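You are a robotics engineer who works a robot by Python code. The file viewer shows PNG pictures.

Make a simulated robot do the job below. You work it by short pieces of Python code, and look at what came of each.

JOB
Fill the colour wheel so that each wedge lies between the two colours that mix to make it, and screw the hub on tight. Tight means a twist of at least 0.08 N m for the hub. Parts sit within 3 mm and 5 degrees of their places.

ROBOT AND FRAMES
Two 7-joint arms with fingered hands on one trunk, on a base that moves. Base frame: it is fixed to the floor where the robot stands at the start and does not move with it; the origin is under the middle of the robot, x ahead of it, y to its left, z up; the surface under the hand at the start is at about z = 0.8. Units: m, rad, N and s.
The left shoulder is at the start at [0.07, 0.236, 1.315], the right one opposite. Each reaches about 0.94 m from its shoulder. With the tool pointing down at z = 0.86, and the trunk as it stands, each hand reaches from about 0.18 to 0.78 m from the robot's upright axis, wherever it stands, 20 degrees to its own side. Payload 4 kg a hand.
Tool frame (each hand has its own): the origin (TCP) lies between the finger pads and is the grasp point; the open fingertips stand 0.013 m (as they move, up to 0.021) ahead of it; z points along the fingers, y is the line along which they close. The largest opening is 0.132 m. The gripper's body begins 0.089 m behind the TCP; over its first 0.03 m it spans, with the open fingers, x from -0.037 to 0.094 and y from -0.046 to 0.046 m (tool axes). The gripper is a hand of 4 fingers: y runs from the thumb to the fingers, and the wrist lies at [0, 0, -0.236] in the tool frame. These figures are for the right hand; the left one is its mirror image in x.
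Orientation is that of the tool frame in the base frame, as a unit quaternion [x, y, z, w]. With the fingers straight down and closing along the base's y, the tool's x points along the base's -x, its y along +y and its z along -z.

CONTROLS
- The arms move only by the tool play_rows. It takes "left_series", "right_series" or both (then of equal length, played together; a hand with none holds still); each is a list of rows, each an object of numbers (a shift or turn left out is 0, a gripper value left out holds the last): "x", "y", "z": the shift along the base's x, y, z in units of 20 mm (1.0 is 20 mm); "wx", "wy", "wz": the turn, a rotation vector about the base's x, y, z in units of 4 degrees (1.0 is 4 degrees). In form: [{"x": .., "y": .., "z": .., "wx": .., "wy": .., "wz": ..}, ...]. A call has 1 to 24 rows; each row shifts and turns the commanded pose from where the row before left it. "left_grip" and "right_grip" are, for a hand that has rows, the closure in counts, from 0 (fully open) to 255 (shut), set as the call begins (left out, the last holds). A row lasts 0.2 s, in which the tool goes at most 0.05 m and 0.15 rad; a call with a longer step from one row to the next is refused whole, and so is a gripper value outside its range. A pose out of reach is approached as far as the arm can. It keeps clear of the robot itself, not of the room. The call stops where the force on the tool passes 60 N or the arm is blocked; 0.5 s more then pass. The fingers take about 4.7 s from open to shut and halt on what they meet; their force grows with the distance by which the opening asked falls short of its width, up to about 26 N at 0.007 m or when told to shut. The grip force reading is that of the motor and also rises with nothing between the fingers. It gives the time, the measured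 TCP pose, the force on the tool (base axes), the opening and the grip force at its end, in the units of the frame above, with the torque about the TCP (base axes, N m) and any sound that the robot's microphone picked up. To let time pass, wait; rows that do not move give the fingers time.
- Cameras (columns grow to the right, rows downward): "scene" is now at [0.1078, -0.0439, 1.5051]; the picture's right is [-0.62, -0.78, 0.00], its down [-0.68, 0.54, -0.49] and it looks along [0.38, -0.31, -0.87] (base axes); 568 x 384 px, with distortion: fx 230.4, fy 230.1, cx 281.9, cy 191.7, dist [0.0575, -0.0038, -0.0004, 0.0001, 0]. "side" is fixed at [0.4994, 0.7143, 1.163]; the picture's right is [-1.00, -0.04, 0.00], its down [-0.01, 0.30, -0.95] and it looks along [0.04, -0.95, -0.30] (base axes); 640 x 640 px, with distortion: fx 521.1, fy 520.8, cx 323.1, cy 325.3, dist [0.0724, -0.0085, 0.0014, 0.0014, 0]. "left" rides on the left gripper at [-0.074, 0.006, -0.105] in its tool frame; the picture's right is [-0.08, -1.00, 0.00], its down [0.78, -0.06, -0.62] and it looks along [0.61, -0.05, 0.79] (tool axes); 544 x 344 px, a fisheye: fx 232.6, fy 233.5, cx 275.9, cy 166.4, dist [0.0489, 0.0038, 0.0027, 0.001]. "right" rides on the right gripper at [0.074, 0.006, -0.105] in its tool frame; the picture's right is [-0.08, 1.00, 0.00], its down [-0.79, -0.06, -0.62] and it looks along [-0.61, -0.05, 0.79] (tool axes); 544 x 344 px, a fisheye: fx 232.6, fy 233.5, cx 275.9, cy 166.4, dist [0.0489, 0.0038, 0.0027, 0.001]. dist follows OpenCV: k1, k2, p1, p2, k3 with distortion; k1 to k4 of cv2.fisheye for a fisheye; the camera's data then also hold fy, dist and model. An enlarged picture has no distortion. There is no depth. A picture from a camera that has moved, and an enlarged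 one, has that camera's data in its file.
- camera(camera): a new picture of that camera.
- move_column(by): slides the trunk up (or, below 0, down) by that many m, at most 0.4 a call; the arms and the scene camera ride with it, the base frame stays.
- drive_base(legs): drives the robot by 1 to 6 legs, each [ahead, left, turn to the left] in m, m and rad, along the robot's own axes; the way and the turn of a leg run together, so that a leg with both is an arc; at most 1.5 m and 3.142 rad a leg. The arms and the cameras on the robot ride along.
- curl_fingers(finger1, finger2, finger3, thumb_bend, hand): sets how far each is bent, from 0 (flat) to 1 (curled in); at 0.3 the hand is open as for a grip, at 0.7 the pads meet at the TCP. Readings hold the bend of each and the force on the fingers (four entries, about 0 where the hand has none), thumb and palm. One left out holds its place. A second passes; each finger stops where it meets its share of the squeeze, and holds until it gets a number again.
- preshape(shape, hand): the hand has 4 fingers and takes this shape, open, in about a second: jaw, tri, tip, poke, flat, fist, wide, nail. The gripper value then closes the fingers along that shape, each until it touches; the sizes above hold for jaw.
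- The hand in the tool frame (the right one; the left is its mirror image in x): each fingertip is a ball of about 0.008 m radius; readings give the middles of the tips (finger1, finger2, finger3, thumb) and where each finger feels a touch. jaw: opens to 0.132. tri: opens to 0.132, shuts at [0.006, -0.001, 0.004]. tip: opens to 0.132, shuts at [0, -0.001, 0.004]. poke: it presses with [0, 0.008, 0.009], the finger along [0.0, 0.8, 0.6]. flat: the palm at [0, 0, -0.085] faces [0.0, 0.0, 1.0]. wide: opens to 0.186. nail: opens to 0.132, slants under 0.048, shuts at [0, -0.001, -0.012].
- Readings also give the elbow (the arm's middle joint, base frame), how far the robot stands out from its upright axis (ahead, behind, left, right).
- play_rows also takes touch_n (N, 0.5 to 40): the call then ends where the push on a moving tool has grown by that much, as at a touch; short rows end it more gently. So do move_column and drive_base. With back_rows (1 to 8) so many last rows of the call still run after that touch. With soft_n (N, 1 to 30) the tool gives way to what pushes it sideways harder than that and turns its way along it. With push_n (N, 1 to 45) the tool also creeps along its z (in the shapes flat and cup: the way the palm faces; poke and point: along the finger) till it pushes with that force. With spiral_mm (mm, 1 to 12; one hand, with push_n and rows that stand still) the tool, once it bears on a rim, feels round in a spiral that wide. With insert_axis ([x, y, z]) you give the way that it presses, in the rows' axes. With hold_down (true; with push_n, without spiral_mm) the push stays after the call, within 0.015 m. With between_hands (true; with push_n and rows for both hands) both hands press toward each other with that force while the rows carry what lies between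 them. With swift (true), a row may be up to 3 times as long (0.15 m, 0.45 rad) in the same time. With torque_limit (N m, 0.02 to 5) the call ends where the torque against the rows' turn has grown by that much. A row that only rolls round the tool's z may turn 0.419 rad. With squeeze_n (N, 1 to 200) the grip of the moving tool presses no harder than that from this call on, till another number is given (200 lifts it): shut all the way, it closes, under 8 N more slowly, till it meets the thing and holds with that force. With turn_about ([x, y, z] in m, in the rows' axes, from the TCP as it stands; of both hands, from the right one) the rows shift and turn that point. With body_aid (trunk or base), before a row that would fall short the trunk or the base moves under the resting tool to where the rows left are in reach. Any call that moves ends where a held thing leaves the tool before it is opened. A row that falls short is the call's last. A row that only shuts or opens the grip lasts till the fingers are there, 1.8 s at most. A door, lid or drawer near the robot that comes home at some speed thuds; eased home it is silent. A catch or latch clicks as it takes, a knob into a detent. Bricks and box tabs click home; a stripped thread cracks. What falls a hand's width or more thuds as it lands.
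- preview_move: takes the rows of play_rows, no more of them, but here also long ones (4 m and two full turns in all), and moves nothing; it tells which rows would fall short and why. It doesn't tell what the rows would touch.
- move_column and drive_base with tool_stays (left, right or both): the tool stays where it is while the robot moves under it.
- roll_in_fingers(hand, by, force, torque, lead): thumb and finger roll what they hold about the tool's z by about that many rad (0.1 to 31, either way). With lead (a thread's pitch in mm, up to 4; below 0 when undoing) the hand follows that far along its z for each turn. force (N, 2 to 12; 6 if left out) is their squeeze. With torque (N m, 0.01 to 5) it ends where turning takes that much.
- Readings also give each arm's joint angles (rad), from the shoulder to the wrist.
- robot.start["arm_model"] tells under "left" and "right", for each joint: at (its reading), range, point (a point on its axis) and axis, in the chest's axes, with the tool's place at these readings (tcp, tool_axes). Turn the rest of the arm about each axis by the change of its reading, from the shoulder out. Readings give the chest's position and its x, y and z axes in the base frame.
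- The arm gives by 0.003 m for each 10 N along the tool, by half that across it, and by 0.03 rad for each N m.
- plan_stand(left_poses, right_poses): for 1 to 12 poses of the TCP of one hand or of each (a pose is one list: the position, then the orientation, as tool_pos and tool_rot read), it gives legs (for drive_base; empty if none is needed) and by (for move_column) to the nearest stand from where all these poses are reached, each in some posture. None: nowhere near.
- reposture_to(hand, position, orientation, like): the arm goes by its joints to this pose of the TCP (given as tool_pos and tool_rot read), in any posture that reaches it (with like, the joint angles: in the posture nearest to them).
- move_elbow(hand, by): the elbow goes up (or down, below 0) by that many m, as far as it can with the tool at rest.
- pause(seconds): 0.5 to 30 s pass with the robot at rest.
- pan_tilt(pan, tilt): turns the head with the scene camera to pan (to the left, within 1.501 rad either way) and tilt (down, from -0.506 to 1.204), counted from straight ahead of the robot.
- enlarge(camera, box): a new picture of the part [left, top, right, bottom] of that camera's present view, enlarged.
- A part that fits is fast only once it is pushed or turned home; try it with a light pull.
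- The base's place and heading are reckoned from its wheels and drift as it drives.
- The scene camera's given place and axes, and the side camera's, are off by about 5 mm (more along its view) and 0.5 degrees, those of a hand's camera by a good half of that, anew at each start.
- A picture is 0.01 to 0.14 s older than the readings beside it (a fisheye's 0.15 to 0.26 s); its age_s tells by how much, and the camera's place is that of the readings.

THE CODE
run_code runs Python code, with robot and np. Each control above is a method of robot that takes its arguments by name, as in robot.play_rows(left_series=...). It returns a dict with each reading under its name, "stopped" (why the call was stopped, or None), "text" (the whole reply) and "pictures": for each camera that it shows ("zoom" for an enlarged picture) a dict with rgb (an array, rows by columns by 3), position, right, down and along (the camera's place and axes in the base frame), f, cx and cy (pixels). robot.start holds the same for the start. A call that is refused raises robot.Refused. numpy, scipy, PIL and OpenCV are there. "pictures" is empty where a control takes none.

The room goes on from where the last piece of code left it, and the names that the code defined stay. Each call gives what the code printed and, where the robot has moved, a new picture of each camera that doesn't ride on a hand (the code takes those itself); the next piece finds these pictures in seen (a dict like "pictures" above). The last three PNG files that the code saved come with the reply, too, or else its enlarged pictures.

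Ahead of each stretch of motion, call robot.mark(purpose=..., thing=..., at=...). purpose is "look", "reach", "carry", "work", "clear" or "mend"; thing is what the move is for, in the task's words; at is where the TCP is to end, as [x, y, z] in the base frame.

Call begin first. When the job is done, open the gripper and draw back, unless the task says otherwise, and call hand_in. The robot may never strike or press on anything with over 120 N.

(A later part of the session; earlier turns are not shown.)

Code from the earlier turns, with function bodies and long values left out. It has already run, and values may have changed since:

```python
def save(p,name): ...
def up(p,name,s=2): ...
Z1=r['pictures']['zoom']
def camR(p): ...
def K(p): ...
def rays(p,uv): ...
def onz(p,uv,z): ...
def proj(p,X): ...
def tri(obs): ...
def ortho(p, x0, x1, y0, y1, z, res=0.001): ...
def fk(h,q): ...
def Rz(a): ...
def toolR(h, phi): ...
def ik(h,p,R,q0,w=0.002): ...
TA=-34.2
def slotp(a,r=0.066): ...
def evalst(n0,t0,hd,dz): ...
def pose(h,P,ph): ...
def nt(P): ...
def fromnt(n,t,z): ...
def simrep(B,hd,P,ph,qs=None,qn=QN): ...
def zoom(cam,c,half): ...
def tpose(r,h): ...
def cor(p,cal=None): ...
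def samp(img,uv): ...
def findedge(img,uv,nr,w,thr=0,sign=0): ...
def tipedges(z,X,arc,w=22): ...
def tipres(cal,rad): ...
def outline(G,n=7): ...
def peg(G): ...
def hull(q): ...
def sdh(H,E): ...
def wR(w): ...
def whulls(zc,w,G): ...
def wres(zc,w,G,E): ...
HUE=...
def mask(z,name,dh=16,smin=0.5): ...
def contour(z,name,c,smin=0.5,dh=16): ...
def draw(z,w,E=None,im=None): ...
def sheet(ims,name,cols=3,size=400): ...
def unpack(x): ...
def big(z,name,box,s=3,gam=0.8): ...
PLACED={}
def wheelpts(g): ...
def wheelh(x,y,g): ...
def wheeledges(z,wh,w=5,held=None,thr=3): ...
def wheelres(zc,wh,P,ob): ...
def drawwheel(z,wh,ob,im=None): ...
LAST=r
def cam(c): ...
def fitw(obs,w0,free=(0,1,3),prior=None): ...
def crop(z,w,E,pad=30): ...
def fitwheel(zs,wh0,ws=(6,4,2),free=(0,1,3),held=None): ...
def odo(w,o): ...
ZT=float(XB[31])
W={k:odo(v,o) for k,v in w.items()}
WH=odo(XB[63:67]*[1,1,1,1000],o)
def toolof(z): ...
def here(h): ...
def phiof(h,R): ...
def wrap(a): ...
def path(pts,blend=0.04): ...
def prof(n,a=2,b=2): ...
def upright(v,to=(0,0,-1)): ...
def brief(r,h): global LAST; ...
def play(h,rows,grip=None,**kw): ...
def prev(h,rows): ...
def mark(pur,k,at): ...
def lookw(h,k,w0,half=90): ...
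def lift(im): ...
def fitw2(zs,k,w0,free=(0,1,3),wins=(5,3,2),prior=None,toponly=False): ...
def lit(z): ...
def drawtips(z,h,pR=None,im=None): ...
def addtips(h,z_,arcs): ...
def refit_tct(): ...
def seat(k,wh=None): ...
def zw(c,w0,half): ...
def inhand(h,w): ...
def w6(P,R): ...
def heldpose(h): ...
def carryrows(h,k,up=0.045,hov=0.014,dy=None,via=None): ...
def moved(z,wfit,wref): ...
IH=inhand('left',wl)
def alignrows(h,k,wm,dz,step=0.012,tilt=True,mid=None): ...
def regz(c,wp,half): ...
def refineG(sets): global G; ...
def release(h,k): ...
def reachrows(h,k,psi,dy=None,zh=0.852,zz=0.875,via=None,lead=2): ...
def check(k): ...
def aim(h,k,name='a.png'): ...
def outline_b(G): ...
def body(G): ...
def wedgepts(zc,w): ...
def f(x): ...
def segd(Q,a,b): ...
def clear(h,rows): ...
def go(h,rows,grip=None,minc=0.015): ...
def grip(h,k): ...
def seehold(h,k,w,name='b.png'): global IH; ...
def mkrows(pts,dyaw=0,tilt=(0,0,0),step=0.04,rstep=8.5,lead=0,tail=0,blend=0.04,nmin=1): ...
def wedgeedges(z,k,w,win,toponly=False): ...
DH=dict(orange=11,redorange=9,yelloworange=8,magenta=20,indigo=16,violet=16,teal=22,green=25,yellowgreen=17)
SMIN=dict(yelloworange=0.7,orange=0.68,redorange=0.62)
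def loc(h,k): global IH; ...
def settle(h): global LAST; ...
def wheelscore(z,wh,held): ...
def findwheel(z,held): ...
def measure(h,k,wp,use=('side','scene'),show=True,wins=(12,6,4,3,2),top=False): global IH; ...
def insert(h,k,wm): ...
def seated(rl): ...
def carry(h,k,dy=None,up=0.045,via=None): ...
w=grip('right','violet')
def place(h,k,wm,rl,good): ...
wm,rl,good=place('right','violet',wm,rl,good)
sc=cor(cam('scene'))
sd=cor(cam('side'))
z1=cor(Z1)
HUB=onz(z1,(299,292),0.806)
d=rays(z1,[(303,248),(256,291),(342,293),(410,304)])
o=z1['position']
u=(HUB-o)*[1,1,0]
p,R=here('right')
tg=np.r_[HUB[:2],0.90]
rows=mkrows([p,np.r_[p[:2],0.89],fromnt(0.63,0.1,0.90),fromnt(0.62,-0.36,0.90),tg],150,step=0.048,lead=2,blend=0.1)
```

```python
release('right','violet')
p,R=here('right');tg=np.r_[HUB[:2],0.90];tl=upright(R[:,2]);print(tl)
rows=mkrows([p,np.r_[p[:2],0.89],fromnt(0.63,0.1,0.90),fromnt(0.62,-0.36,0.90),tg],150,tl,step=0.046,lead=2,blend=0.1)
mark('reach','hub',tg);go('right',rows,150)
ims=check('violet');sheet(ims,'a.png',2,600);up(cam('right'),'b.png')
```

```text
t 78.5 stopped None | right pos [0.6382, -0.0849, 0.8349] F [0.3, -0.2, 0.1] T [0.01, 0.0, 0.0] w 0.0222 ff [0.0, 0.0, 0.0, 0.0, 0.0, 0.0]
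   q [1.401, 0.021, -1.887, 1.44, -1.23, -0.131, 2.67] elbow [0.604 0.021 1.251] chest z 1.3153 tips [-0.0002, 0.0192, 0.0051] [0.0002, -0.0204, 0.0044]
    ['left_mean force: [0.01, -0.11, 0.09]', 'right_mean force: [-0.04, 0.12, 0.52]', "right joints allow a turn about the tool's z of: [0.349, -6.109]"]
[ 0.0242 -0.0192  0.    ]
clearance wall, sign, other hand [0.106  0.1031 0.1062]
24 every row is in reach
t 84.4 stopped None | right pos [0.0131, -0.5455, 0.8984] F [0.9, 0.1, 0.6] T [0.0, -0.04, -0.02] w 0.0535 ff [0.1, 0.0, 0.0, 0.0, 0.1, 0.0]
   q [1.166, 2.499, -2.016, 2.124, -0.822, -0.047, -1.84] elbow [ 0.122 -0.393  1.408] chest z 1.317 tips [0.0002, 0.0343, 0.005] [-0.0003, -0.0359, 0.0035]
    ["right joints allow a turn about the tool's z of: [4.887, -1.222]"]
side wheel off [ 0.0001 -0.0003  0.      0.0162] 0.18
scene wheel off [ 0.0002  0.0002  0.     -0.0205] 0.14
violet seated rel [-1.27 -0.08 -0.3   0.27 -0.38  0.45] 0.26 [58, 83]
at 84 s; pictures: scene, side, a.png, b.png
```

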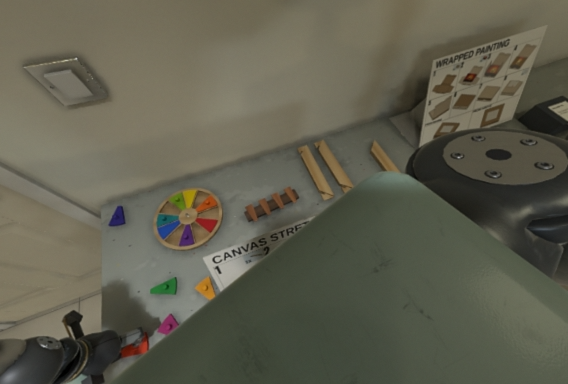

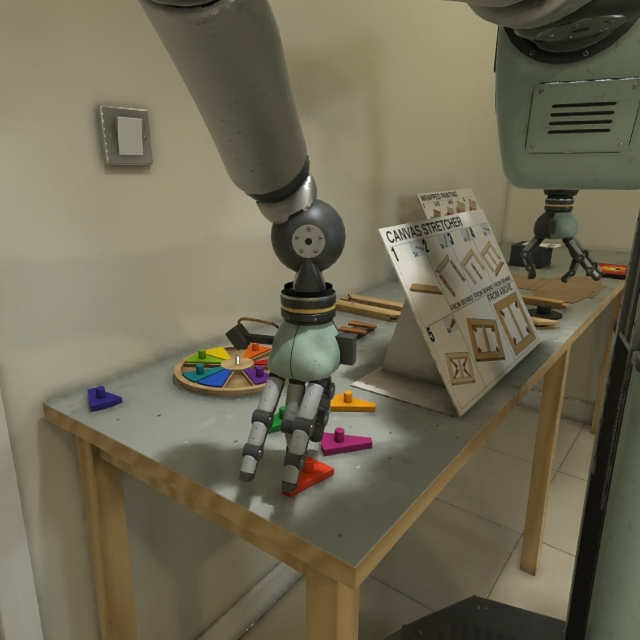

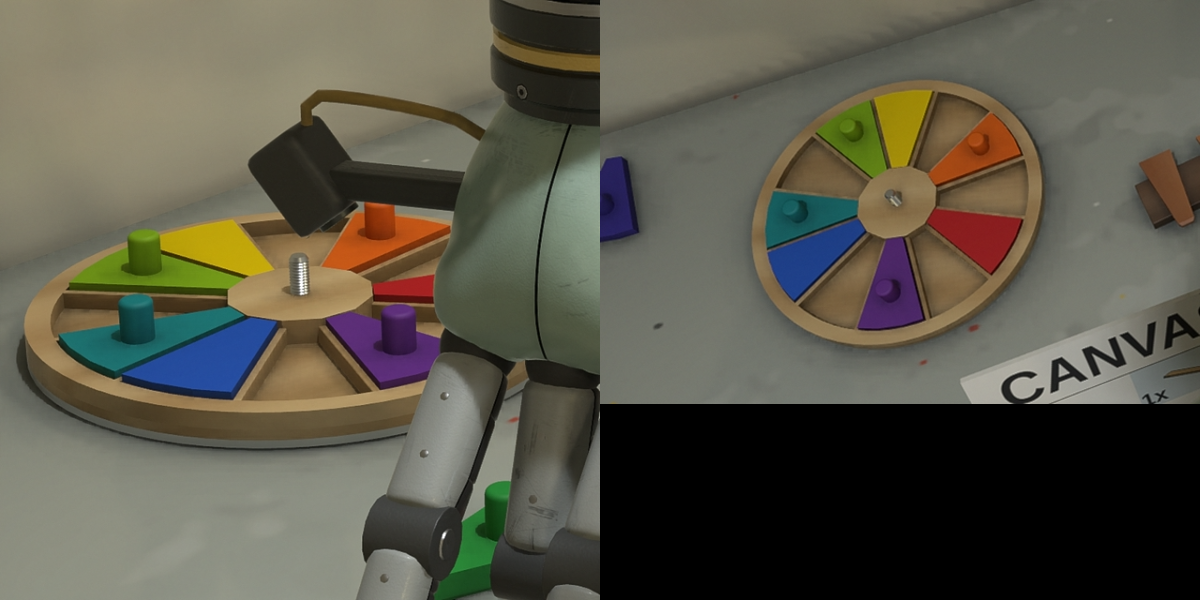

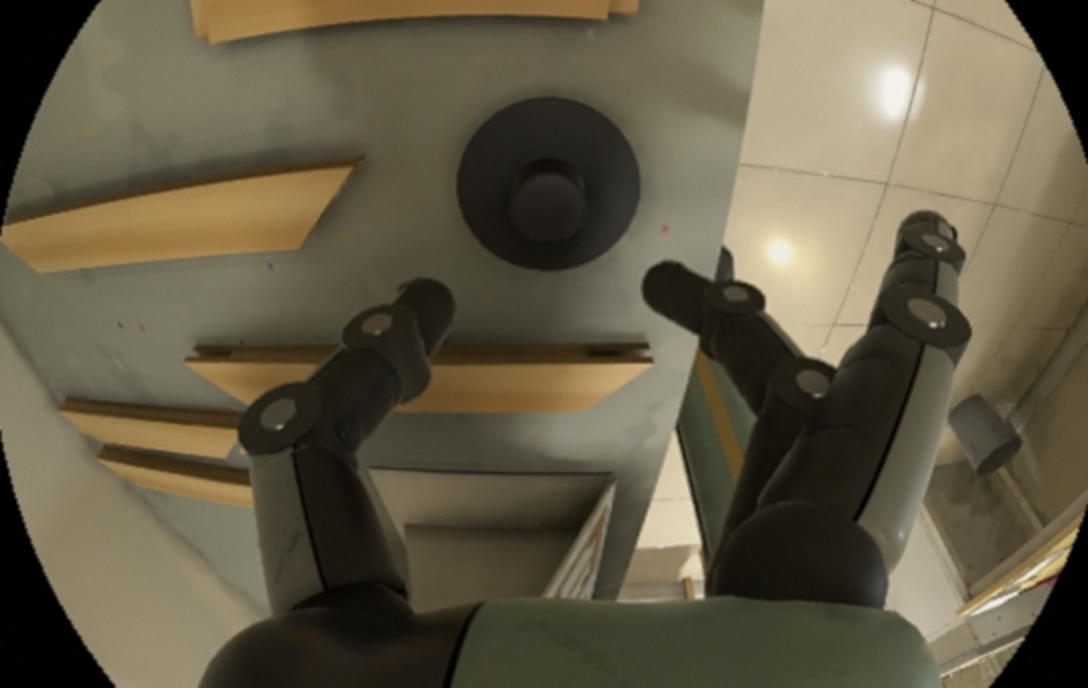

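```python
def fingerballs():
    B=[]
    for o in(0,0.004,0.008):
        for u in np.linspace(0,1.3,5):
            B.append([0,0.0115+o+0.015*u,0.005-0.013*u,0.008+0.002*min(u,1)]);B.append([0,-0.013-o-0.013*u,0.003-0.018*u,0.0098+0.0015*min(u,1)])
    for v in np.linspace(0,1,5):
        for x in(-.023,.023):
            for u in(0,0.5,1): B.append([x,0.079+0.023*v-0.008*u,0.003-0.012*v-0.002*v*v-0.02*u,0.0085])
    return np.array(B)
FB=fingerballs()
def pegclear(h,k,psi,placed):
    s=seat(k);X=FB[:,:3]@toolR(h,psi+TA).T+s[:3]+[0,0,0.025];m=9
    for c,rad,top in [(seat(q)[:2],0.0065,0.8337) for q in placed]+[(WH[:2],0.0042,0.8355)]:
        d=np.hypot(np.maximum(0,np.linalg.norm(X[:,:2]-c,axis=1)-rad),np.maximum(0,X[:,2]-top))-FB[:,3];m=min(m,d.min())
    return m
pl=list(PLACED.values())
for k in('redorange','green','yelloworange','indigo','magenta'):
    d=wrap(seat(k)[3]-W[k][3]);print(k,'turn',round(d),{ps:int(pegclear('left',k,ps,pl)*1000) for ps in range(-30,300,10)});pl.append(k)
```

```text
redorange turn -16 {-30: -3, -20: 3, -10: 6, 0: -2, 10: 0, 20: -4, 30: 7, 40: -1, 50: -2, 60: 4, 70: 0, 80: -2, 90: -4, 100: -3, 110: 0, 120: 2, 130: 6, 140: 11, 150: 15, 160: 18, 170: 20, 180: 23, 190: 23, 200: 20, 210: 17, 220: 13, 230: 9, 240: 4, 250: 0, 260: -4, 270: -6, 280: -5, 290: -1}
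green turn 147 {-30: 16, -20: 12, -10: 8, 0: 4, 10: 0, 20: -2, 30: -4, 40: -3, 50: -4, 60: -6, 70: -5, 80: -1, 90: 2, 100: 7, 110: 2, 120: -3, 130: 3, 140: 6, 150: -2, 160: 0, 170: 9, 180: 4, 190: 0, 200: -4, 210: -6, 220: -5, 230: -2, 240: -4, 250: -3, 260: 0, 270: 2, 280: 6, 290: 11}
yelloworange turn -64 {-30: -5, -20: 0, -10: -4, 0: -4, 10: -1, 20: -2, 30: -3, 40: 3, 50: 6, 60: -2, 70: 0, 80: 1, 90: -5, 100: 0, 110: -4, 120: -6, 130: -5, 140: -1, 150: 2, 160: 7, 170: 12, 180: 16, 190: 19, 200: 22, 210: 23, 220: 21, 230: 19, 240: 16, 250: 12, 260: 8, 270: 4, 280: 0, 290: -2}
indigo turn -32 {-30: -4, -20: -3, -10: 0, 0: 2, 10: 6, 20: 11, 30: 15, 40: 18, 50: 20, 60: 23, 70: 23, 80: 20, 90: 17, 100: 13, 110: 9, 120: 4, 130: 0, 140: -4, 150: -6, 160: -5, 170: -1, 180: 2, 190: 7, 200: 2, 210: -3, 220: 3, 230: 6, 240: -2, 250: 0, 260: -4, 270: -5, 280: -1, 290: -2}
magenta turn 157 {-30: -5, -20: 0, -10: -4, 0: -6, 10: -5, 20: -1, 30: 2, 40: 7, 50: 12, 60: 16, 70: 19, 80: 22, 90: 23, 100: 21, 110: 19, 120: 16, 130: 12, 140: 8, 150: 4, 160: 0, 170: -2, 180: -4, 190: -3, 200: 0, 210: -5, 220: 0, 230: -4, 240: -4, 250: -1, 260: -2, 270: -3, 280: 3, 290: 6}
at 84 s; pictures: none, as the robot has not moved
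```

```python
pl=list(PLACED.values())
for k,c in(('redorange',-13),('green',173),('yelloworange',47)):
    print(k,{ps:round(pegclear('left',k,ps,pl)*1000,1) for ps in range(c-6,c+7,2)});pl.append(k)
GH=0.0254
def grip(h,k,psi=None):
    z=zw(h,W[k],70);E=contour(z,k,proj(cor(z),W[k][:3])[0],SMIN.get(k,0.5),DH.get(k,16));w,e=fitw([(z,E)],W[k])
    z=zw(h,w,62);w,ob,e=fitw2([z],k,w,(0,1,3),(12,6,3));w,ob,e=fitw2([z],k,w,(0,1,2,3),(4,3,2),prior=np.array([1,1,.0003,100]))
    sheet([draw(lit(z),w,ob[0][1])],'c.png',1,400)
    print(k,'seen-known',w-W[k],e,len(ob[0][0]));assert e<0.6 and len(ob[0][0])>65 and np.abs(w-W[k])[:3].max()<0.007 and abs(w[2]-ZT)<0.003
    p,R=here(h);tg=np.r_[w[:2]+0.0004*R[:2,1],w[2]+GH];mark('reach',k,tg);print('descend',(tg-p)*1000)
    d=0 if psi is None else wrap(psi+TA-phiof(h,R))
    r=play(h,mkrows([p,tg],d,step=0.011),210)
    assert r['stopped'] is None
    play(h,[{}],255,squeeze_n=8);p,R=here(h);return np.r_[p+R@[0,-0.0004,GH],w[3]]
w=grip('left','redorange',-13+15.8);seehold('left','redorange',w)
wm,rl,good=carry('left','redorange',up=0.05);print(good)
p,R=here('left');print('stud in tool',R.T@(np.r_[WH[:2],0.835]-p))
```

```text
redorange {-19: np.float64(4.3), -17: np.float64(6.6), -15: np.float64(9.0), -13: np.float64(10.4), -11: np.float64(8.0), -9: np.float64(5.6), -7: np.float64(3.3)}
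green {167: np.float64(6.5), 169: np.float64(8.9), 171: np.float64(8.8), 173: np.float64(7.8), 175: np.float64(6.7), 177: np.float64(5.7), 179: np.float64(4.7)}
yelloworange {41: np.float64(4.3), 43: np.float64(6.6), 45: np.float64(9.0), 47: np.float64(10.4), 49: np.float64(8.0), 51: np.float64(5.6), 53: np.float64(3.3)}
redorange seen-known [-0.0008  0.0006  0.0004 -0.0051] 0.29 109
descend [  0.1889  -1.4775 -27.3328]
t 85.7 stopped None | left pos [0.5382, 0.1731, 0.8244] F [-0.1, 1.0, 2.9] T [0.04, 0.03, 0.02] w 0.0243 ff [0.1, 2.0, 0.0, 0.0, 0.0, 0.1]
   q [1.41, 1.023, -2.152, 2.288, -1.047, -0.517, -2.241] elbow [0.249 0.677 1.268] chest z 1.3171 tips [0.0, 0.0201, 0.0053] [0.0006, -0.0213, 0.0033]
    ['left_touch: [-, [-0.0013, 0.0173, 0.0141], -, -]', "left joints allow a turn about the tool's z of: [0.698, -5.236]"]
t 87.9 stopped None | left pos [0.5386, 0.1733, 0.8247] F [-0.5, -0.3, 2.5] T [-0.06, 0.01, 0.04] w 0.0129 ff [0.0, 2.5, 0.0, 0.0, 4.7, 0.0]
   q [1.41, 1.03, -2.152, 2.288, -1.044, -0.517, -2.246] elbow [0.248 0.679 1.269] chest z 1.3171 tips [-0.0005, 0.0121, 0.0044] [-0.0001, -0.0148, 0.003]
    ['left_mean force: [-0.22, -0.1, 1.39]', 'left_touch: [-, [-0.0011, 0.0063, 0.0042], -, [-0.0013, -0.0116, 0.0085]]', 'right_mean force: [0.2, 0.11, 0.06]', "left joints allow a turn about the tool's z of: [0.698, -5.236]"]
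held: moved [ 0.0001 -0.0008 -0.      0.23   -1.1159 -0.0808] 0.18 77 in hand [-0.0005 -0.001   0.0254]
Traceback (most recent call last):
  File "code50", line 16, in <module>
    w=grip('left','redorange',-13+15.8);seehold('left','redorange',w)
                                        ~~~~~~~^^^^^^^^^^^^^^^^^^^^^^
  File "code37", line 7, in seehold
    assert e<0.6 and np.abs(IH[0]-[0,0,GH]).max()<0.003 and 0.006<LAST[h+'_grip_width']<0.014 and LAST[h+'_finger forces'][1]>5
           ^^^^^^^^^^^^^^^^^^^^^^^^^^^^^^^^^^^^^^^^^^^^^^^^^^^^^^^^^^^^^^^^^^^^^^^^^^^^^^^^^^^^^^^^^^^^^^^^^^^^^^^^^^^^^^^^^^^^
AssertionError
at 88 s; pictures: scene, side, c.png, b.png
```

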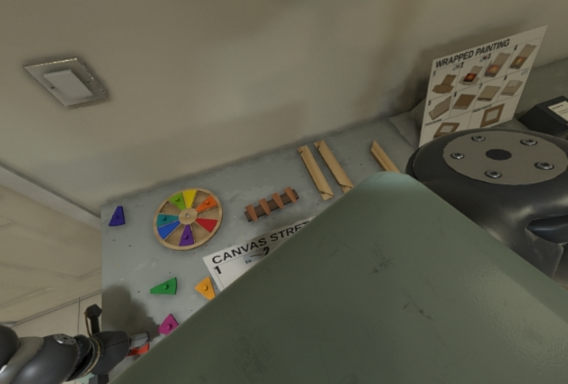

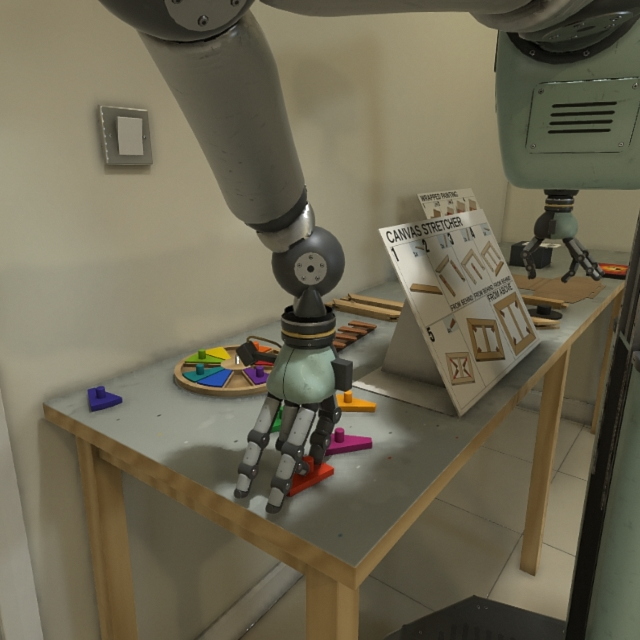

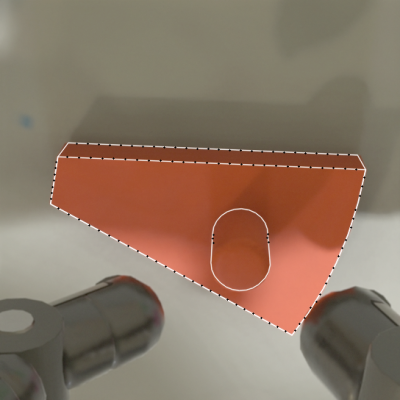

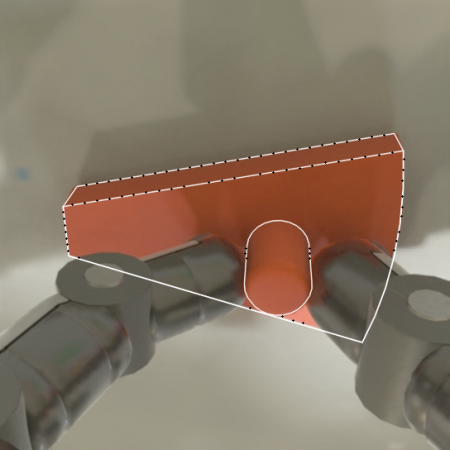

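```python
GH=0.0261
r=play('left',[dict(z=0.03),{}],255,squeeze_n=8)
```

```text
t 88.8 stopped None | left pos [0.5392, 0.172, 0.8238] F [-0.2, 0.1, 0.9] T [-0.04, -0.02, -0.02] w 0.013 ff [0.0, 2.7, 0.0, 0.1, 3.8, 0.1]
   q [1.412, 1.025, -2.15, 2.288, -1.047, -0.515, -2.241] elbow [0.249 0.68  1.266] chest z 1.317 tips [-0.0005, 0.0121, 0.0044] [-0.0001, -0.0148, 0.003]
    ['left_touch: [-, [-0.0012, 0.0061, 0.0038], -, [-0.001, -0.0085, 0.0046]]', "left joints allow a turn about the tool's z of: [0.698, -5.236]"]
at 89 s; pictures: scene, side
```

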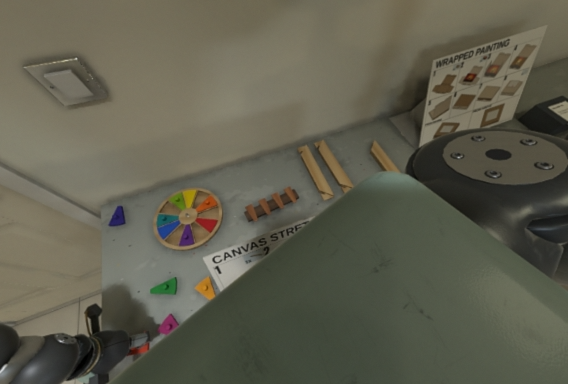

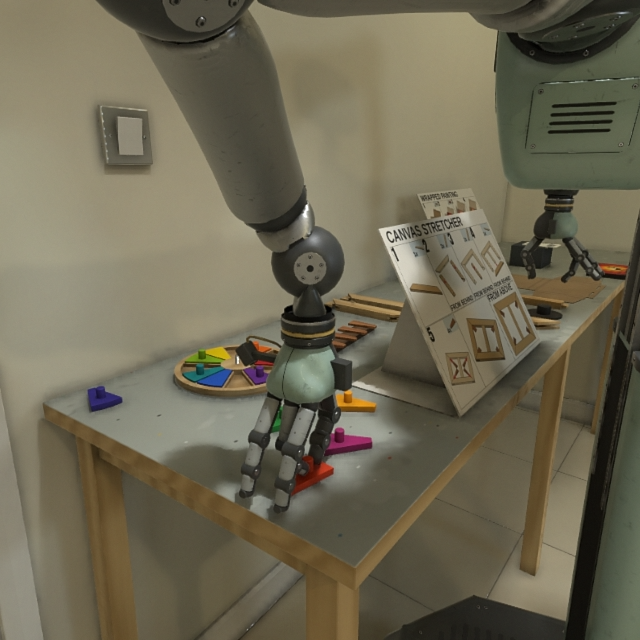

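```python
def seehold(h,k,w,name='b.png'):
    global IH
    z=zw(h,w,72);w0=np.r_[w,0,0];pr=np.array([.002,.002,.0002,2,.3,.3])
    w1,ob,e=fitw2([z],k,w0,(0,1,3),(14,7,4),prior=pr);w1,ob,e=fitw2([z],k,w1,range(6),(4,3,2),prior=pr)
    IH=inhand(h,w1);print('held: moved',w1-w0,e,len(ob[0][0]),'in hand',IH[0]);sheet([draw(lit(z),w1,ob[0][1])],name,1,400)
    assert e<0.6 and np.abs(IH[0]-[0,0,GH]).max()<0.003 and 0.006<LAST[h+'_grip_width']<0.015 and LAST[h+'_finger forces'][1]>2.3
print(LAST['left_fingertips'],LAST['left_bend'])
seehold('left','redorange',w)
wm,rl,good=carry('left','redorange',up=0.05);print(good)
p,R=here('left');print('stud in tool',R.T@(np.r_[WH[:2],0.835]-p),LAST['left_fingertips'])
```

```text
[[-0.0223, 0.0821, 0.0016], [-0.0005, 0.0121, 0.0044], [0.0226, 0.0814, 0.0022], [-0.0001, -0.0148, 0.003]] [0.22, 0.68, 0.23, 0.66]
held: moved [ 0.0018 -0.0023  0.0012 -0.0392 -1.1416  0.0749] 0.13 74 in hand [-0.0006 -0.0008  0.0254]
turn -15.730300588780665
clearance wall, sign, other hand [0.0705 0.1029 0.6071]
15 every row is in reach
t 92.9 stopped None | left pos [0.6306, -0.1886, 0.8453] F [-0.3, 0.0, 0.0] T [0.0, -0.01, -0.01] w 0.0127 ff [0.0, 2.7, 0.1, 0.0, 2.9, 0.1]
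   q [1.468, -0.023, -1.957, 1.365, -1.176, -0.03, -2.267] elbow [0.486 0.417 1.269] chest z 1.3166 tips [-0.0005, 0.0121, 0.0044] [-0.0001, -0.0148, 0.003]
    ['left_touch: [-, [-0.0007, 0.0044, 0.0043], -, [-0.0015, -0.008, 0.0049]]', "left joints allow a turn about the tool's z of: [1.047, -5.411]"]
hand: wheel off [ 0.0008 -0.0005  0.0018  0.0688 -0.1797  0.1499] 0.3 120
hand only: rel (rad,tan,z mm; yaw,roll,pitch) [ 1.67 -1.53 11.76 -0.37 -0.79  0.05] 0.22 72
side wheel off [ 0.0001 -0.0004  0.      0.001 ] 0.21 188
scene wheel off [ 0.0001  0.0002  0.     -0.0714] 0.12 195
joint: rel [ 1.73 -1.03 12.59  0.09 -0.15 -0.85] 0.37 [72, 98, 81]
True
stud in tool [-0.0016  0.0725  0.0125] [[-0.0226, 0.0892, -0.0031], [-0.0005, 0.0121, 0.0044], [0.023, 0.0873, -0.0024], [-0.0001, -0.0148, 0.003]]
at 93 s; pictures: scene, side, b.png, a.png
```

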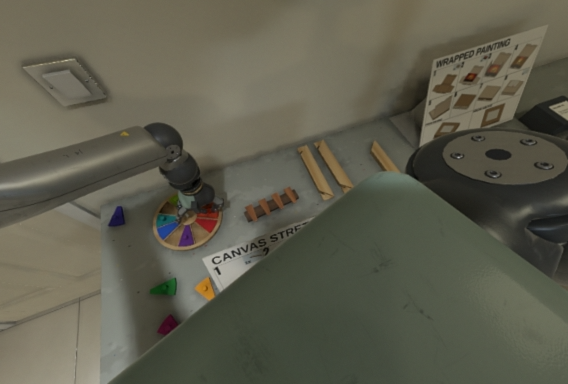

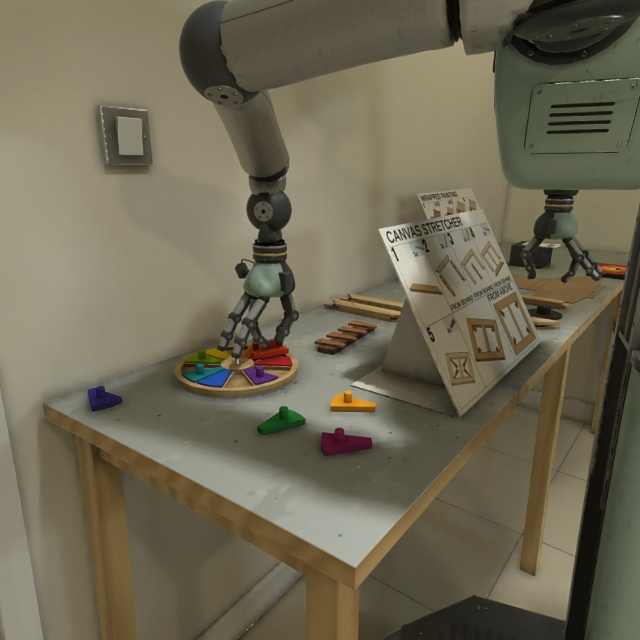

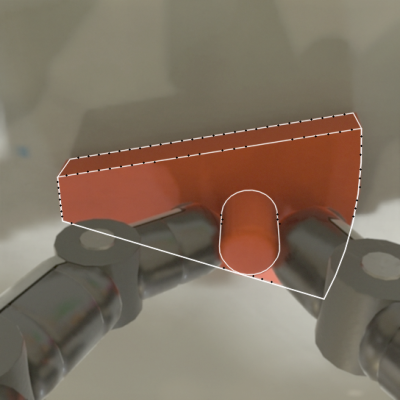

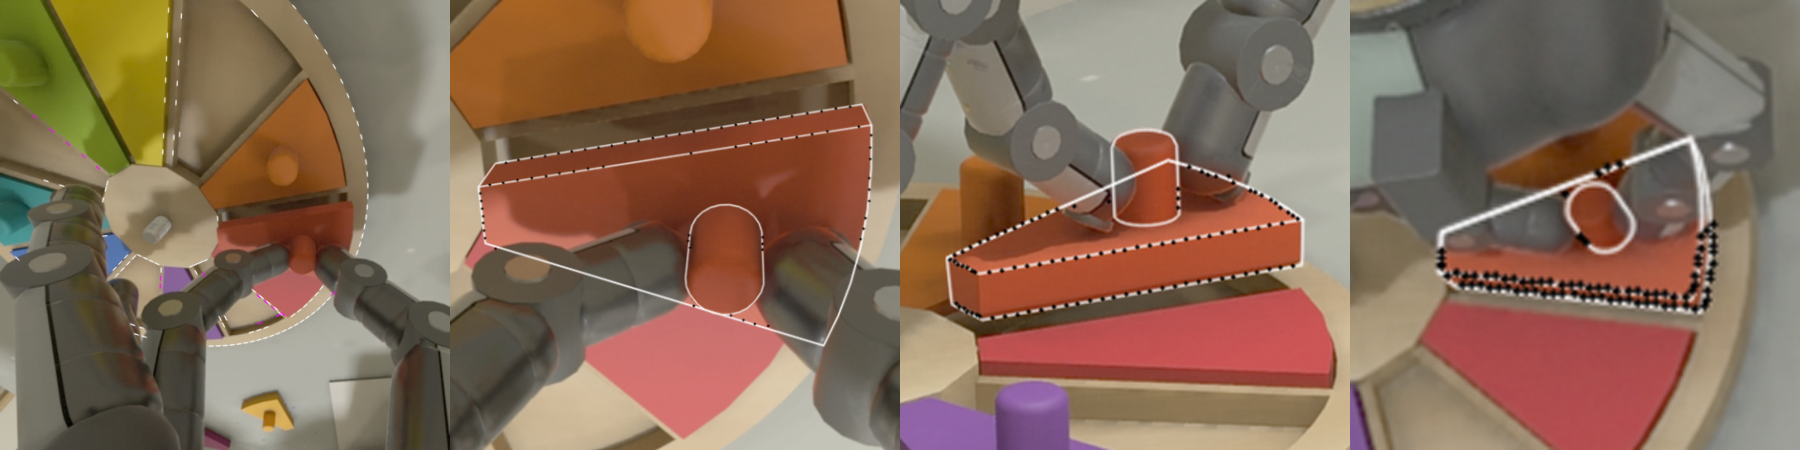

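```python
wm,rl,good=insert('left','redorange',wm);print(seated(rl))
def nextw(h,k0,k,psi_place,turn,dy=None,**kw):
    release(h,k0);d=turn+wrap(seat(k)[3]-W[k][3]-turn)
    rows,tg,d=reachrows(h,k,psi_place-d,dy=dy,**kw);print('turn',d);mark('reach',k,tg);go(h,rows[:-1],205);settle(h)
    ims=check(k0);w,i2,zt=aim(h,k);sheet(ims+i2[:1],'b.png',3,450)
if seated(rl): nextw('left','redorange','green',170,147)
```

```text
t 95.0 stopped None | left pos [0.6333, -0.1893, 0.8319] F [-0.6, 0.4, 0.9] T [-0.01, -0.03, -0.01] w 0.013 ff [0.0, 2.9, 0.0, 0.0, 3.2, 0.1]
   q [1.449, -0.028, -1.972, 1.337, -1.157, -0.035, -2.285] elbow [0.483 0.417 1.262] chest z 1.3166 tips [-0.0005, 0.0121, 0.0044] [-0.0001, -0.0148, 0.003]
    ['left_touch: [-, [-0.0004, 0.0055, 0.0039], -, [-0.0012, -0.0092, 0.0057]]', "left joints allow a turn about the tool's z of: [1.047, -5.411]"]
hand: wheel off [ 0.0001  0.0003 -0.0011 -0.0023 -0.4392  0.6006] 0.31 95
hand only: rel (rad,tan,z mm; yaw,roll,pitch) [-0.57  0.06  0.76  0.3   1.09 -0.1 ] 0.16 52
side wheel off [ 0.0001 -0.0004  0.      0.0221] 0.21 175
scene wheel off [ 0.0001  0.      0.     -1.2637] 0.19 187
joint: rel [-0.64 -0.37  0.27  0.12  0.37  0.19] 0.33 [52, 63, 48]
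True
t 96.4 stopped None | left pos [0.6334, -0.1891, 0.8318] F [0.0, 0.3, 0.9] T [-0.02, 0.02, 0.03] w 0.0228 ff [0.1, 0.0, 0.1, 0.0, 0.5, 0.1]
   q [1.449, -0.028, -1.972, 1.337, -1.157, -0.035, -2.285] elbow [0.485 0.416 1.264] chest z 1.3165 tips [0.0001, 0.0163, 0.0048] [-0.0001, -0.0206, 0.003]
    ['left_mean force: [0.31, 0.15, 0.96]', 'left_touch: [-, -, -, [0.002, -0.0235, 0.0142]]', 'right_mean force: [-0.17, -0.14, 0.04]', "left joints allow a turn about the tool's z of: [1.047, -5.411]"]
turn 36.29619368371786
clearance wall, sign, other hand [0.0723 0.1087 0.6077]
10 every row is in reach
t 98.8 stopped None | left pos [0.5835, 0.0429, 0.8497] F [0.4, -0.3, -0.8] T [0.0, -0.01, -0.01] w 0.0254 ff [0.1, 0.0, 0.0, 0.0, 0.0, 0.0]
   q [1.496, 0.614, -2.03, 2.11, -1.162, -0.305, -1.59] elbow [0.38  0.609 1.277] chest z 1.3149 tips [0.0007, 0.0214, 0.0052] [0.0004, -0.0237, 0.0039]
    ["left joints allow a turn about the tool's z of: [1.571, -4.538]"]
side wheel off [ 0.0002 -0.0004  0.      0.1058] 0.16
scene wheel off [ 0.0001  0.0002  0.     -0.0316] 0.13
redorange seated rel [-2.52  3.89 -3.54  3.13  8.93  9.68] 0.39 [10, 83]
green seen-known [ 0.0004 -0.0003  0.      0.139 ] 0.53 109 free z [ 0.0001 -0.0002 -0.0008  0.1553] 0.21
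tool [0.5845 0.0411 0.853 ] reading-tool [-0.001   0.0015 -0.0029] tilt [ 0.0366 -0.0814  0.    ] psi 23.191091811446945
at 99 s; pictures: scene, side, a.png, b.png
```

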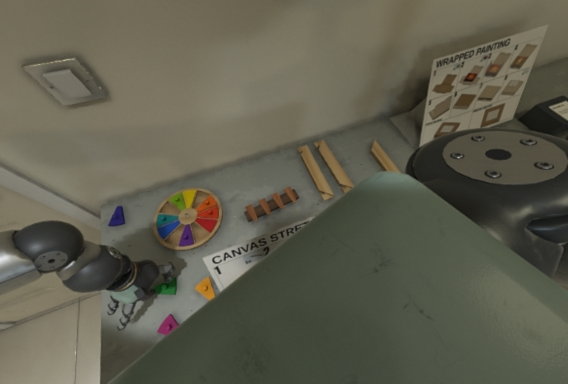

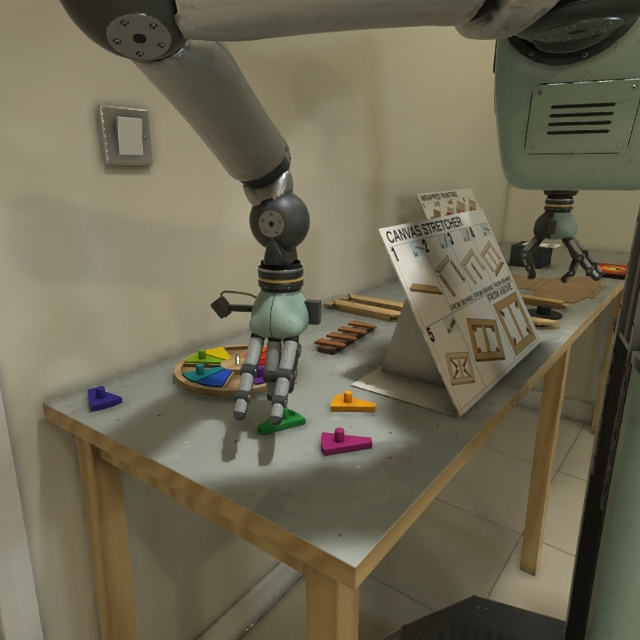

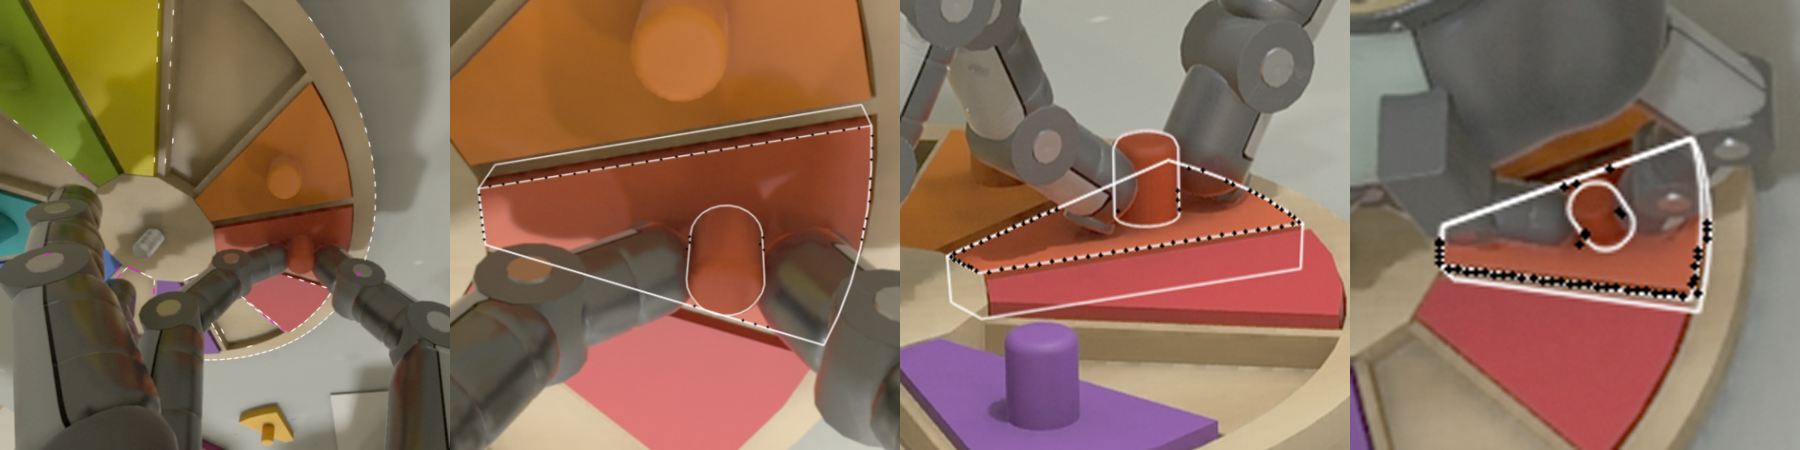

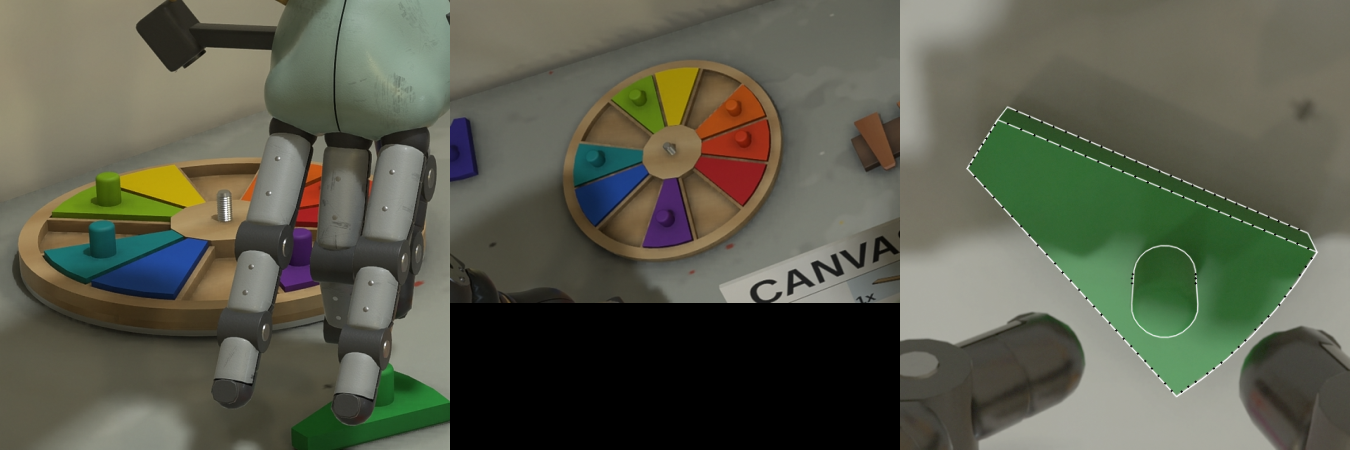

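```python
w=grip('left','green');seehold('left','green',w)
wm,rl,good=carry('left','green',147,up=0.052);print(good)
p,R=here('left');print('stud in tool',R.T@(np.r_[WH[:2],0.835]-p),LAST['left_fingertips'])
```

```text
green seen-known [ 0.0001 -0.0002 -0.0007  0.1513] 0.2 109
descend [ -1.0422   0.0021 -27.0263]
t 100.5 stopped None | left pos [0.5835, 0.0416, 0.824] F [-1.0, 0.4, 0.8] T [-0.01, 0.0, 0.0] w 0.0234 ff [0.0, 0.6, 0.1, 0.0, 0.1, 0.0]
   q [1.438, 0.599, -2.051, 2.053, -1.119, -0.346, -1.635] elbow [0.377 0.604 1.26 ] chest z 1.3149 tips [-0.0009, 0.0202, 0.0054] [0.0005, -0.0203, 0.0032]
    ['left_touch: [-, [-0.0013, 0.0188, 0.0147], -, -]', "left joints allow a turn about the tool's z of: [1.396, -4.712]"]
t 102.0 stopped None | left pos [0.5838, 0.0414, 0.8237] F [0.4, 0.2, 0.5] T [0.02, 0.02, -0.03] w 0.0112 ff [0.1, 6.5, 0.0, 0.0, 7.4, 0.0]
   q [1.438, 0.599, -2.051, 2.051, -1.119, -0.347, -1.637] elbow [0.378 0.602 1.26 ] chest z 1.3149 tips [0.0, 0.0118, 0.006] [0.0003, -0.0151, 0.0022]
    ['left_mean force: [0.03, 0.4, 0.76]', 'left_touch: [-, [0.0004, 0.0061, 0.005], -, [-0.0003, -0.0088, 0.0039]]', 'right_mean force: [0.27, -0.01, 0.0]', "left joints allow a turn about the tool's z of: [1.396, -4.712]"]
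held: moved [-0.0013  0.0001  0.0004  1.4379 -0.255  -0.0863] 0.25 75 in hand [ 0.0013 -0.0005  0.0257]
turn 145.18035913021765
clearance wall, sign, other hand [0.0552 0.1286 0.6808]
21 every row is in reach
t 106.6 stopped None | left pos [0.7545, -0.1264, 0.8448] F [1.1, 0.1, -1.2] T [-0.02, 0.0, 0.0] w 0.0103 ff [0.0, 6.3, 0.1, 0.0, 6.7, 0.0]
   q [1.417, 0.126, -1.859, 1.093, -1.225, 0.007, 0.487] elbow [0.468 0.464 1.255] chest z 1.3159 tips [0.0003, 0.0124, 0.0053] [-0.0007, -0.0139, 0.003]
    ['left_touch: [-, [-0.0002, 0.0059, 0.005], -, [0.0, -0.0077, 0.0042]]', "left joints allow a turn about the tool's z of: [3.84, -2.618]"]
hand: wheel off [-0.0016  0.0027  0.001   0.0414 -0.0701 -0.0771] 0.23 108
hand only: rel (rad,tan,z mm; yaw,roll,pitch) [-1.23  0.43 12.55 -0.24  0.11  0.03] 0.2 78
side wheel off [ 0.0001 -0.0004  0.      0.0382] 0.2 166
scene wheel off [-0.      0.0001  0.     -0.0062] 0.16 250
joint: rel [-1.44  0.86 13.23 -0.29  0.63  0.21] 0.27 [76, 85, 82]
True
stud in tool [-0.0329  0.061   0.0119] [[-0.0231, 0.0763, 0.0041], [0.0003, 0.0124, 0.0053], [0.0229, 0.0781, 0.0038], [-0.0007, -0.0139, 0.003]]
at 107 s; pictures: scene, side, c.png, b.png, a.png
```

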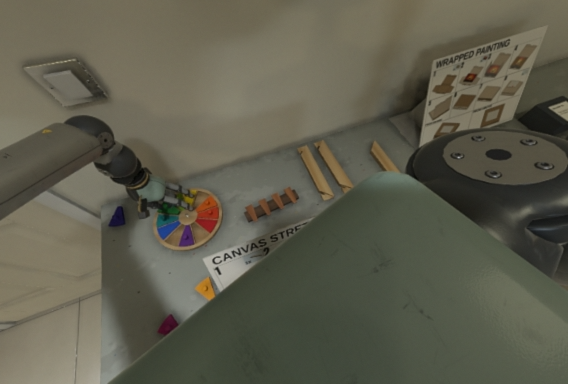

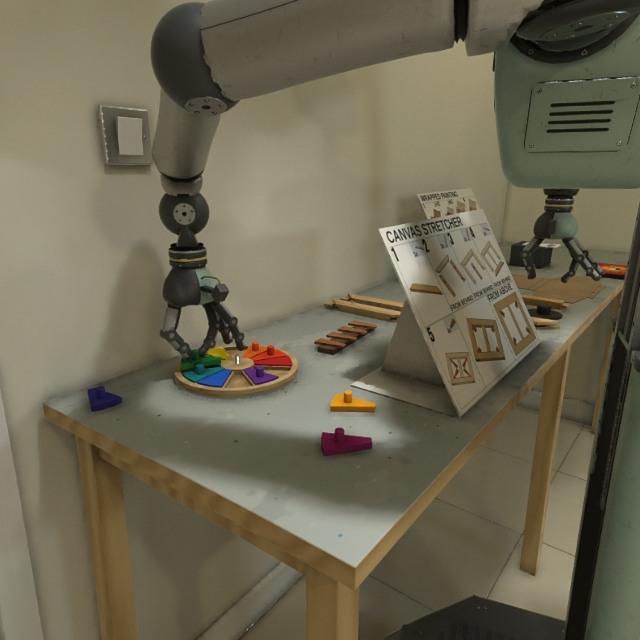

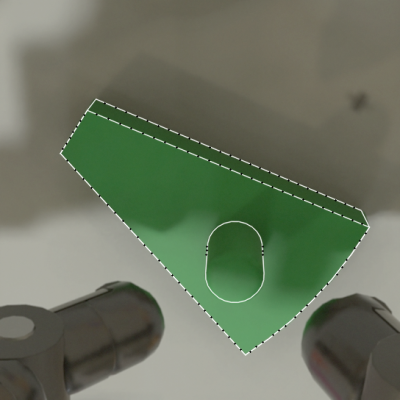

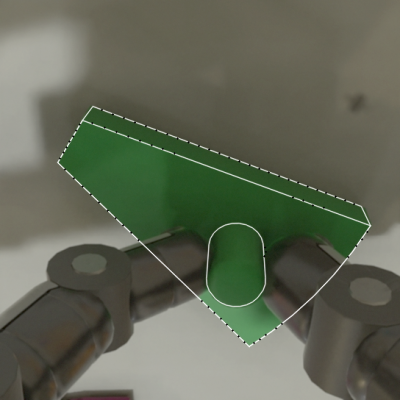

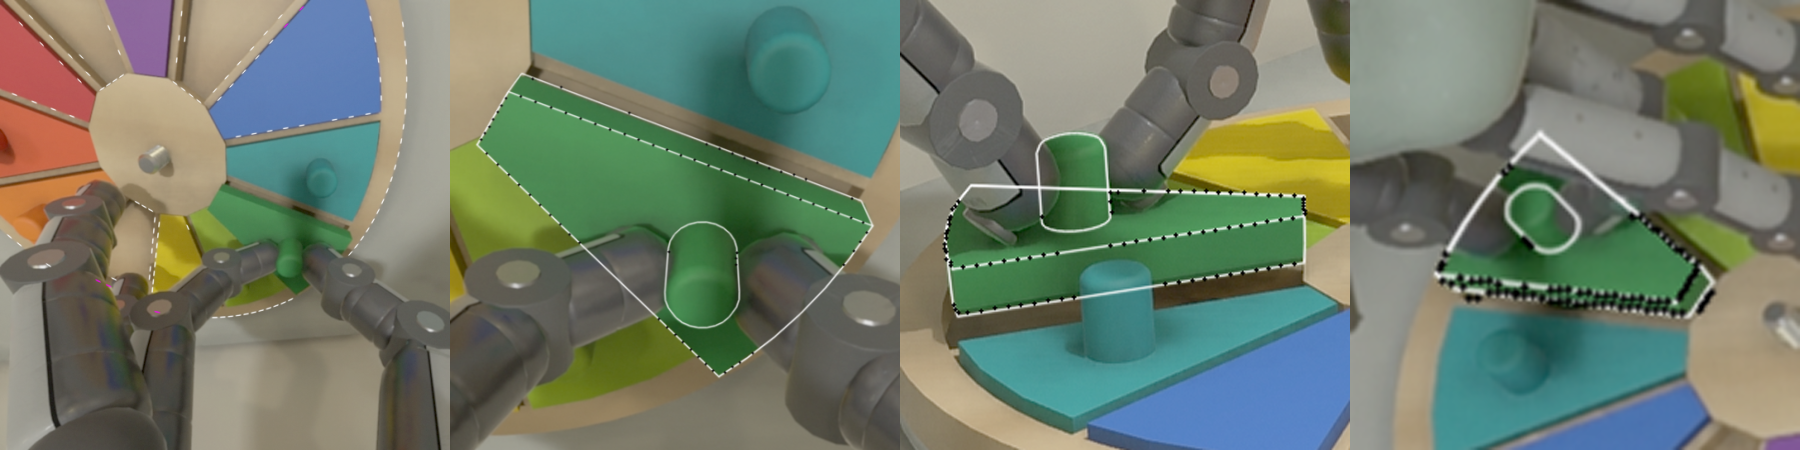

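```python
wm,rl,good=insert('left','green',wm);print(seated(rl))
if seated(rl):
    release('left','green');h='left';k='yelloworange'
    p,R=here(h);d=wrap(47-wrap(seat(k)[3]-W[k][3])+TA-phiof(h,R));tg=np.r_[W[k][:2],0.851]
    rows=mkrows([p,np.r_[p[:2],0.878],fromnt(0.53,0.31,0.872),tg],d,lead=2,tail=2,blend=0.03,step=0.035)
    mark('reach',k,tg);go(h,rows,205,minc=0.008);settle(h)
    ims=check('green');w,i2,zt=aim(h,k);sheet(ims+i2[:1],'b.png',3,450);up(cam('left'),'c.png')
```

```text
t 108.9 stopped None | left pos [0.7563, -0.1257, 0.832] F [0.1, -1.0, 0.4] T [-0.04, -0.02, -0.03] w 0.0103 ff [0.0, 6.6, 0.0, 0.0, 7.4, 0.1]
   q [1.395, 0.11, -1.871, 1.051, -1.206, 0.005, 0.471] elbow [0.467 0.458 1.246] chest z 1.3159 tips [-0.0003, 0.0106, 0.0052] [-0.0007, -0.0139, 0.003]
    ['left_touch: [-, [0.0006, 0.006, 0.0053], -, [0.0002, -0.0074, 0.0049]]', "left joints allow a turn about the tool's z of: [3.84, -2.793]"]
hand: wheel off [-0.0024  0.0018 -0.      0.1239  0.1682 -0.2119] 0.24 96
hand only: rel (rad,tan,z mm; yaw,roll,pitch) [-0.21 -0.18 -0.14  0.73  0.94 -0.71] 0.13 62
side wheel off [ 0.0001 -0.0003  0.      0.0543] 0.18 156
scene wheel off [ 0.0001  0.0001  0.     -0.0433] 0.13 252
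joint: rel [-0.29 -0.16 -0.05  0.38  0.6   0.11] 0.28 [62, 57, 52]
True
t 110.4 stopped None | left pos [0.7561, -0.1254, 0.8321] F [0.7, -0.1, 0.4] T [0.03, -0.01, 0.03] w 0.0284 ff [0.1, 0.0, 0.1, 0.1, 0.8, 0.0]
   q [1.395, 0.11, -1.871, 1.051, -1.208, 0.005, 0.473] elbow [0.467 0.458 1.246] chest z 1.3159 tips [0.0004, 0.0203, 0.0036] [-0.0005, -0.0228, 0.0026]
    ['left_mean force: [-0.05, -0.11, 1.54]', 'left_touch: [-, -, -, [0.0025, -0.0254, 0.0139]]', 'right_mean force: [0.0, -0.14, 0.0]', "left joints allow a turn about the tool's z of: [3.84, -2.793]"]
clearance wall, sign, other hand [0.058  0.0172 0.5962]
12 every row is in reach
t 113.4 stopped None | left pos [0.4947, -0.0169, 0.8514] F [-0.6, -0.2, 0.5] T [-0.01, -0.02, -0.04] w 0.0251 ff [0.0, 0.0, 0.0, 0.1, 0.0, 0.1]
   q [1.461, 0.318, -2.047, 2.187, -1.199, -0.372, 0.316] elbow [0.439 0.53  1.265] chest z 1.3169 tips [-0.0005, 0.0213, 0.006] [-0.0003, -0.0222, 0.004]
    ["left joints allow a turn about the tool's z of: [3.491, -2.618]"]
side wheel off [ 0.0002 -0.0004  0.      0.0339] 0.16
scene wheel off [ 0.0002  0.0002  0.     -0.1933] 0.17
green seated rel [-0.27 -0.22 -0.03  0.12 -0.12  0.06] 0.18 [70, 83]
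yelloworange seen-known [-0.0017  0.0024  0.      0.2837] 0.4 106 free z [-0.0016  0.0027  0.0005  0.298 ] 0.23
tool [ 0.4919 -0.0141  0.8525] reading-tool [ 0.0028 -0.0029 -0.0011] tilt [ 0.013  -0.0324  0.    ] psi 110.93236101075863
at 114 s; pictures: scene, side, a.png, b.png, c.png
```

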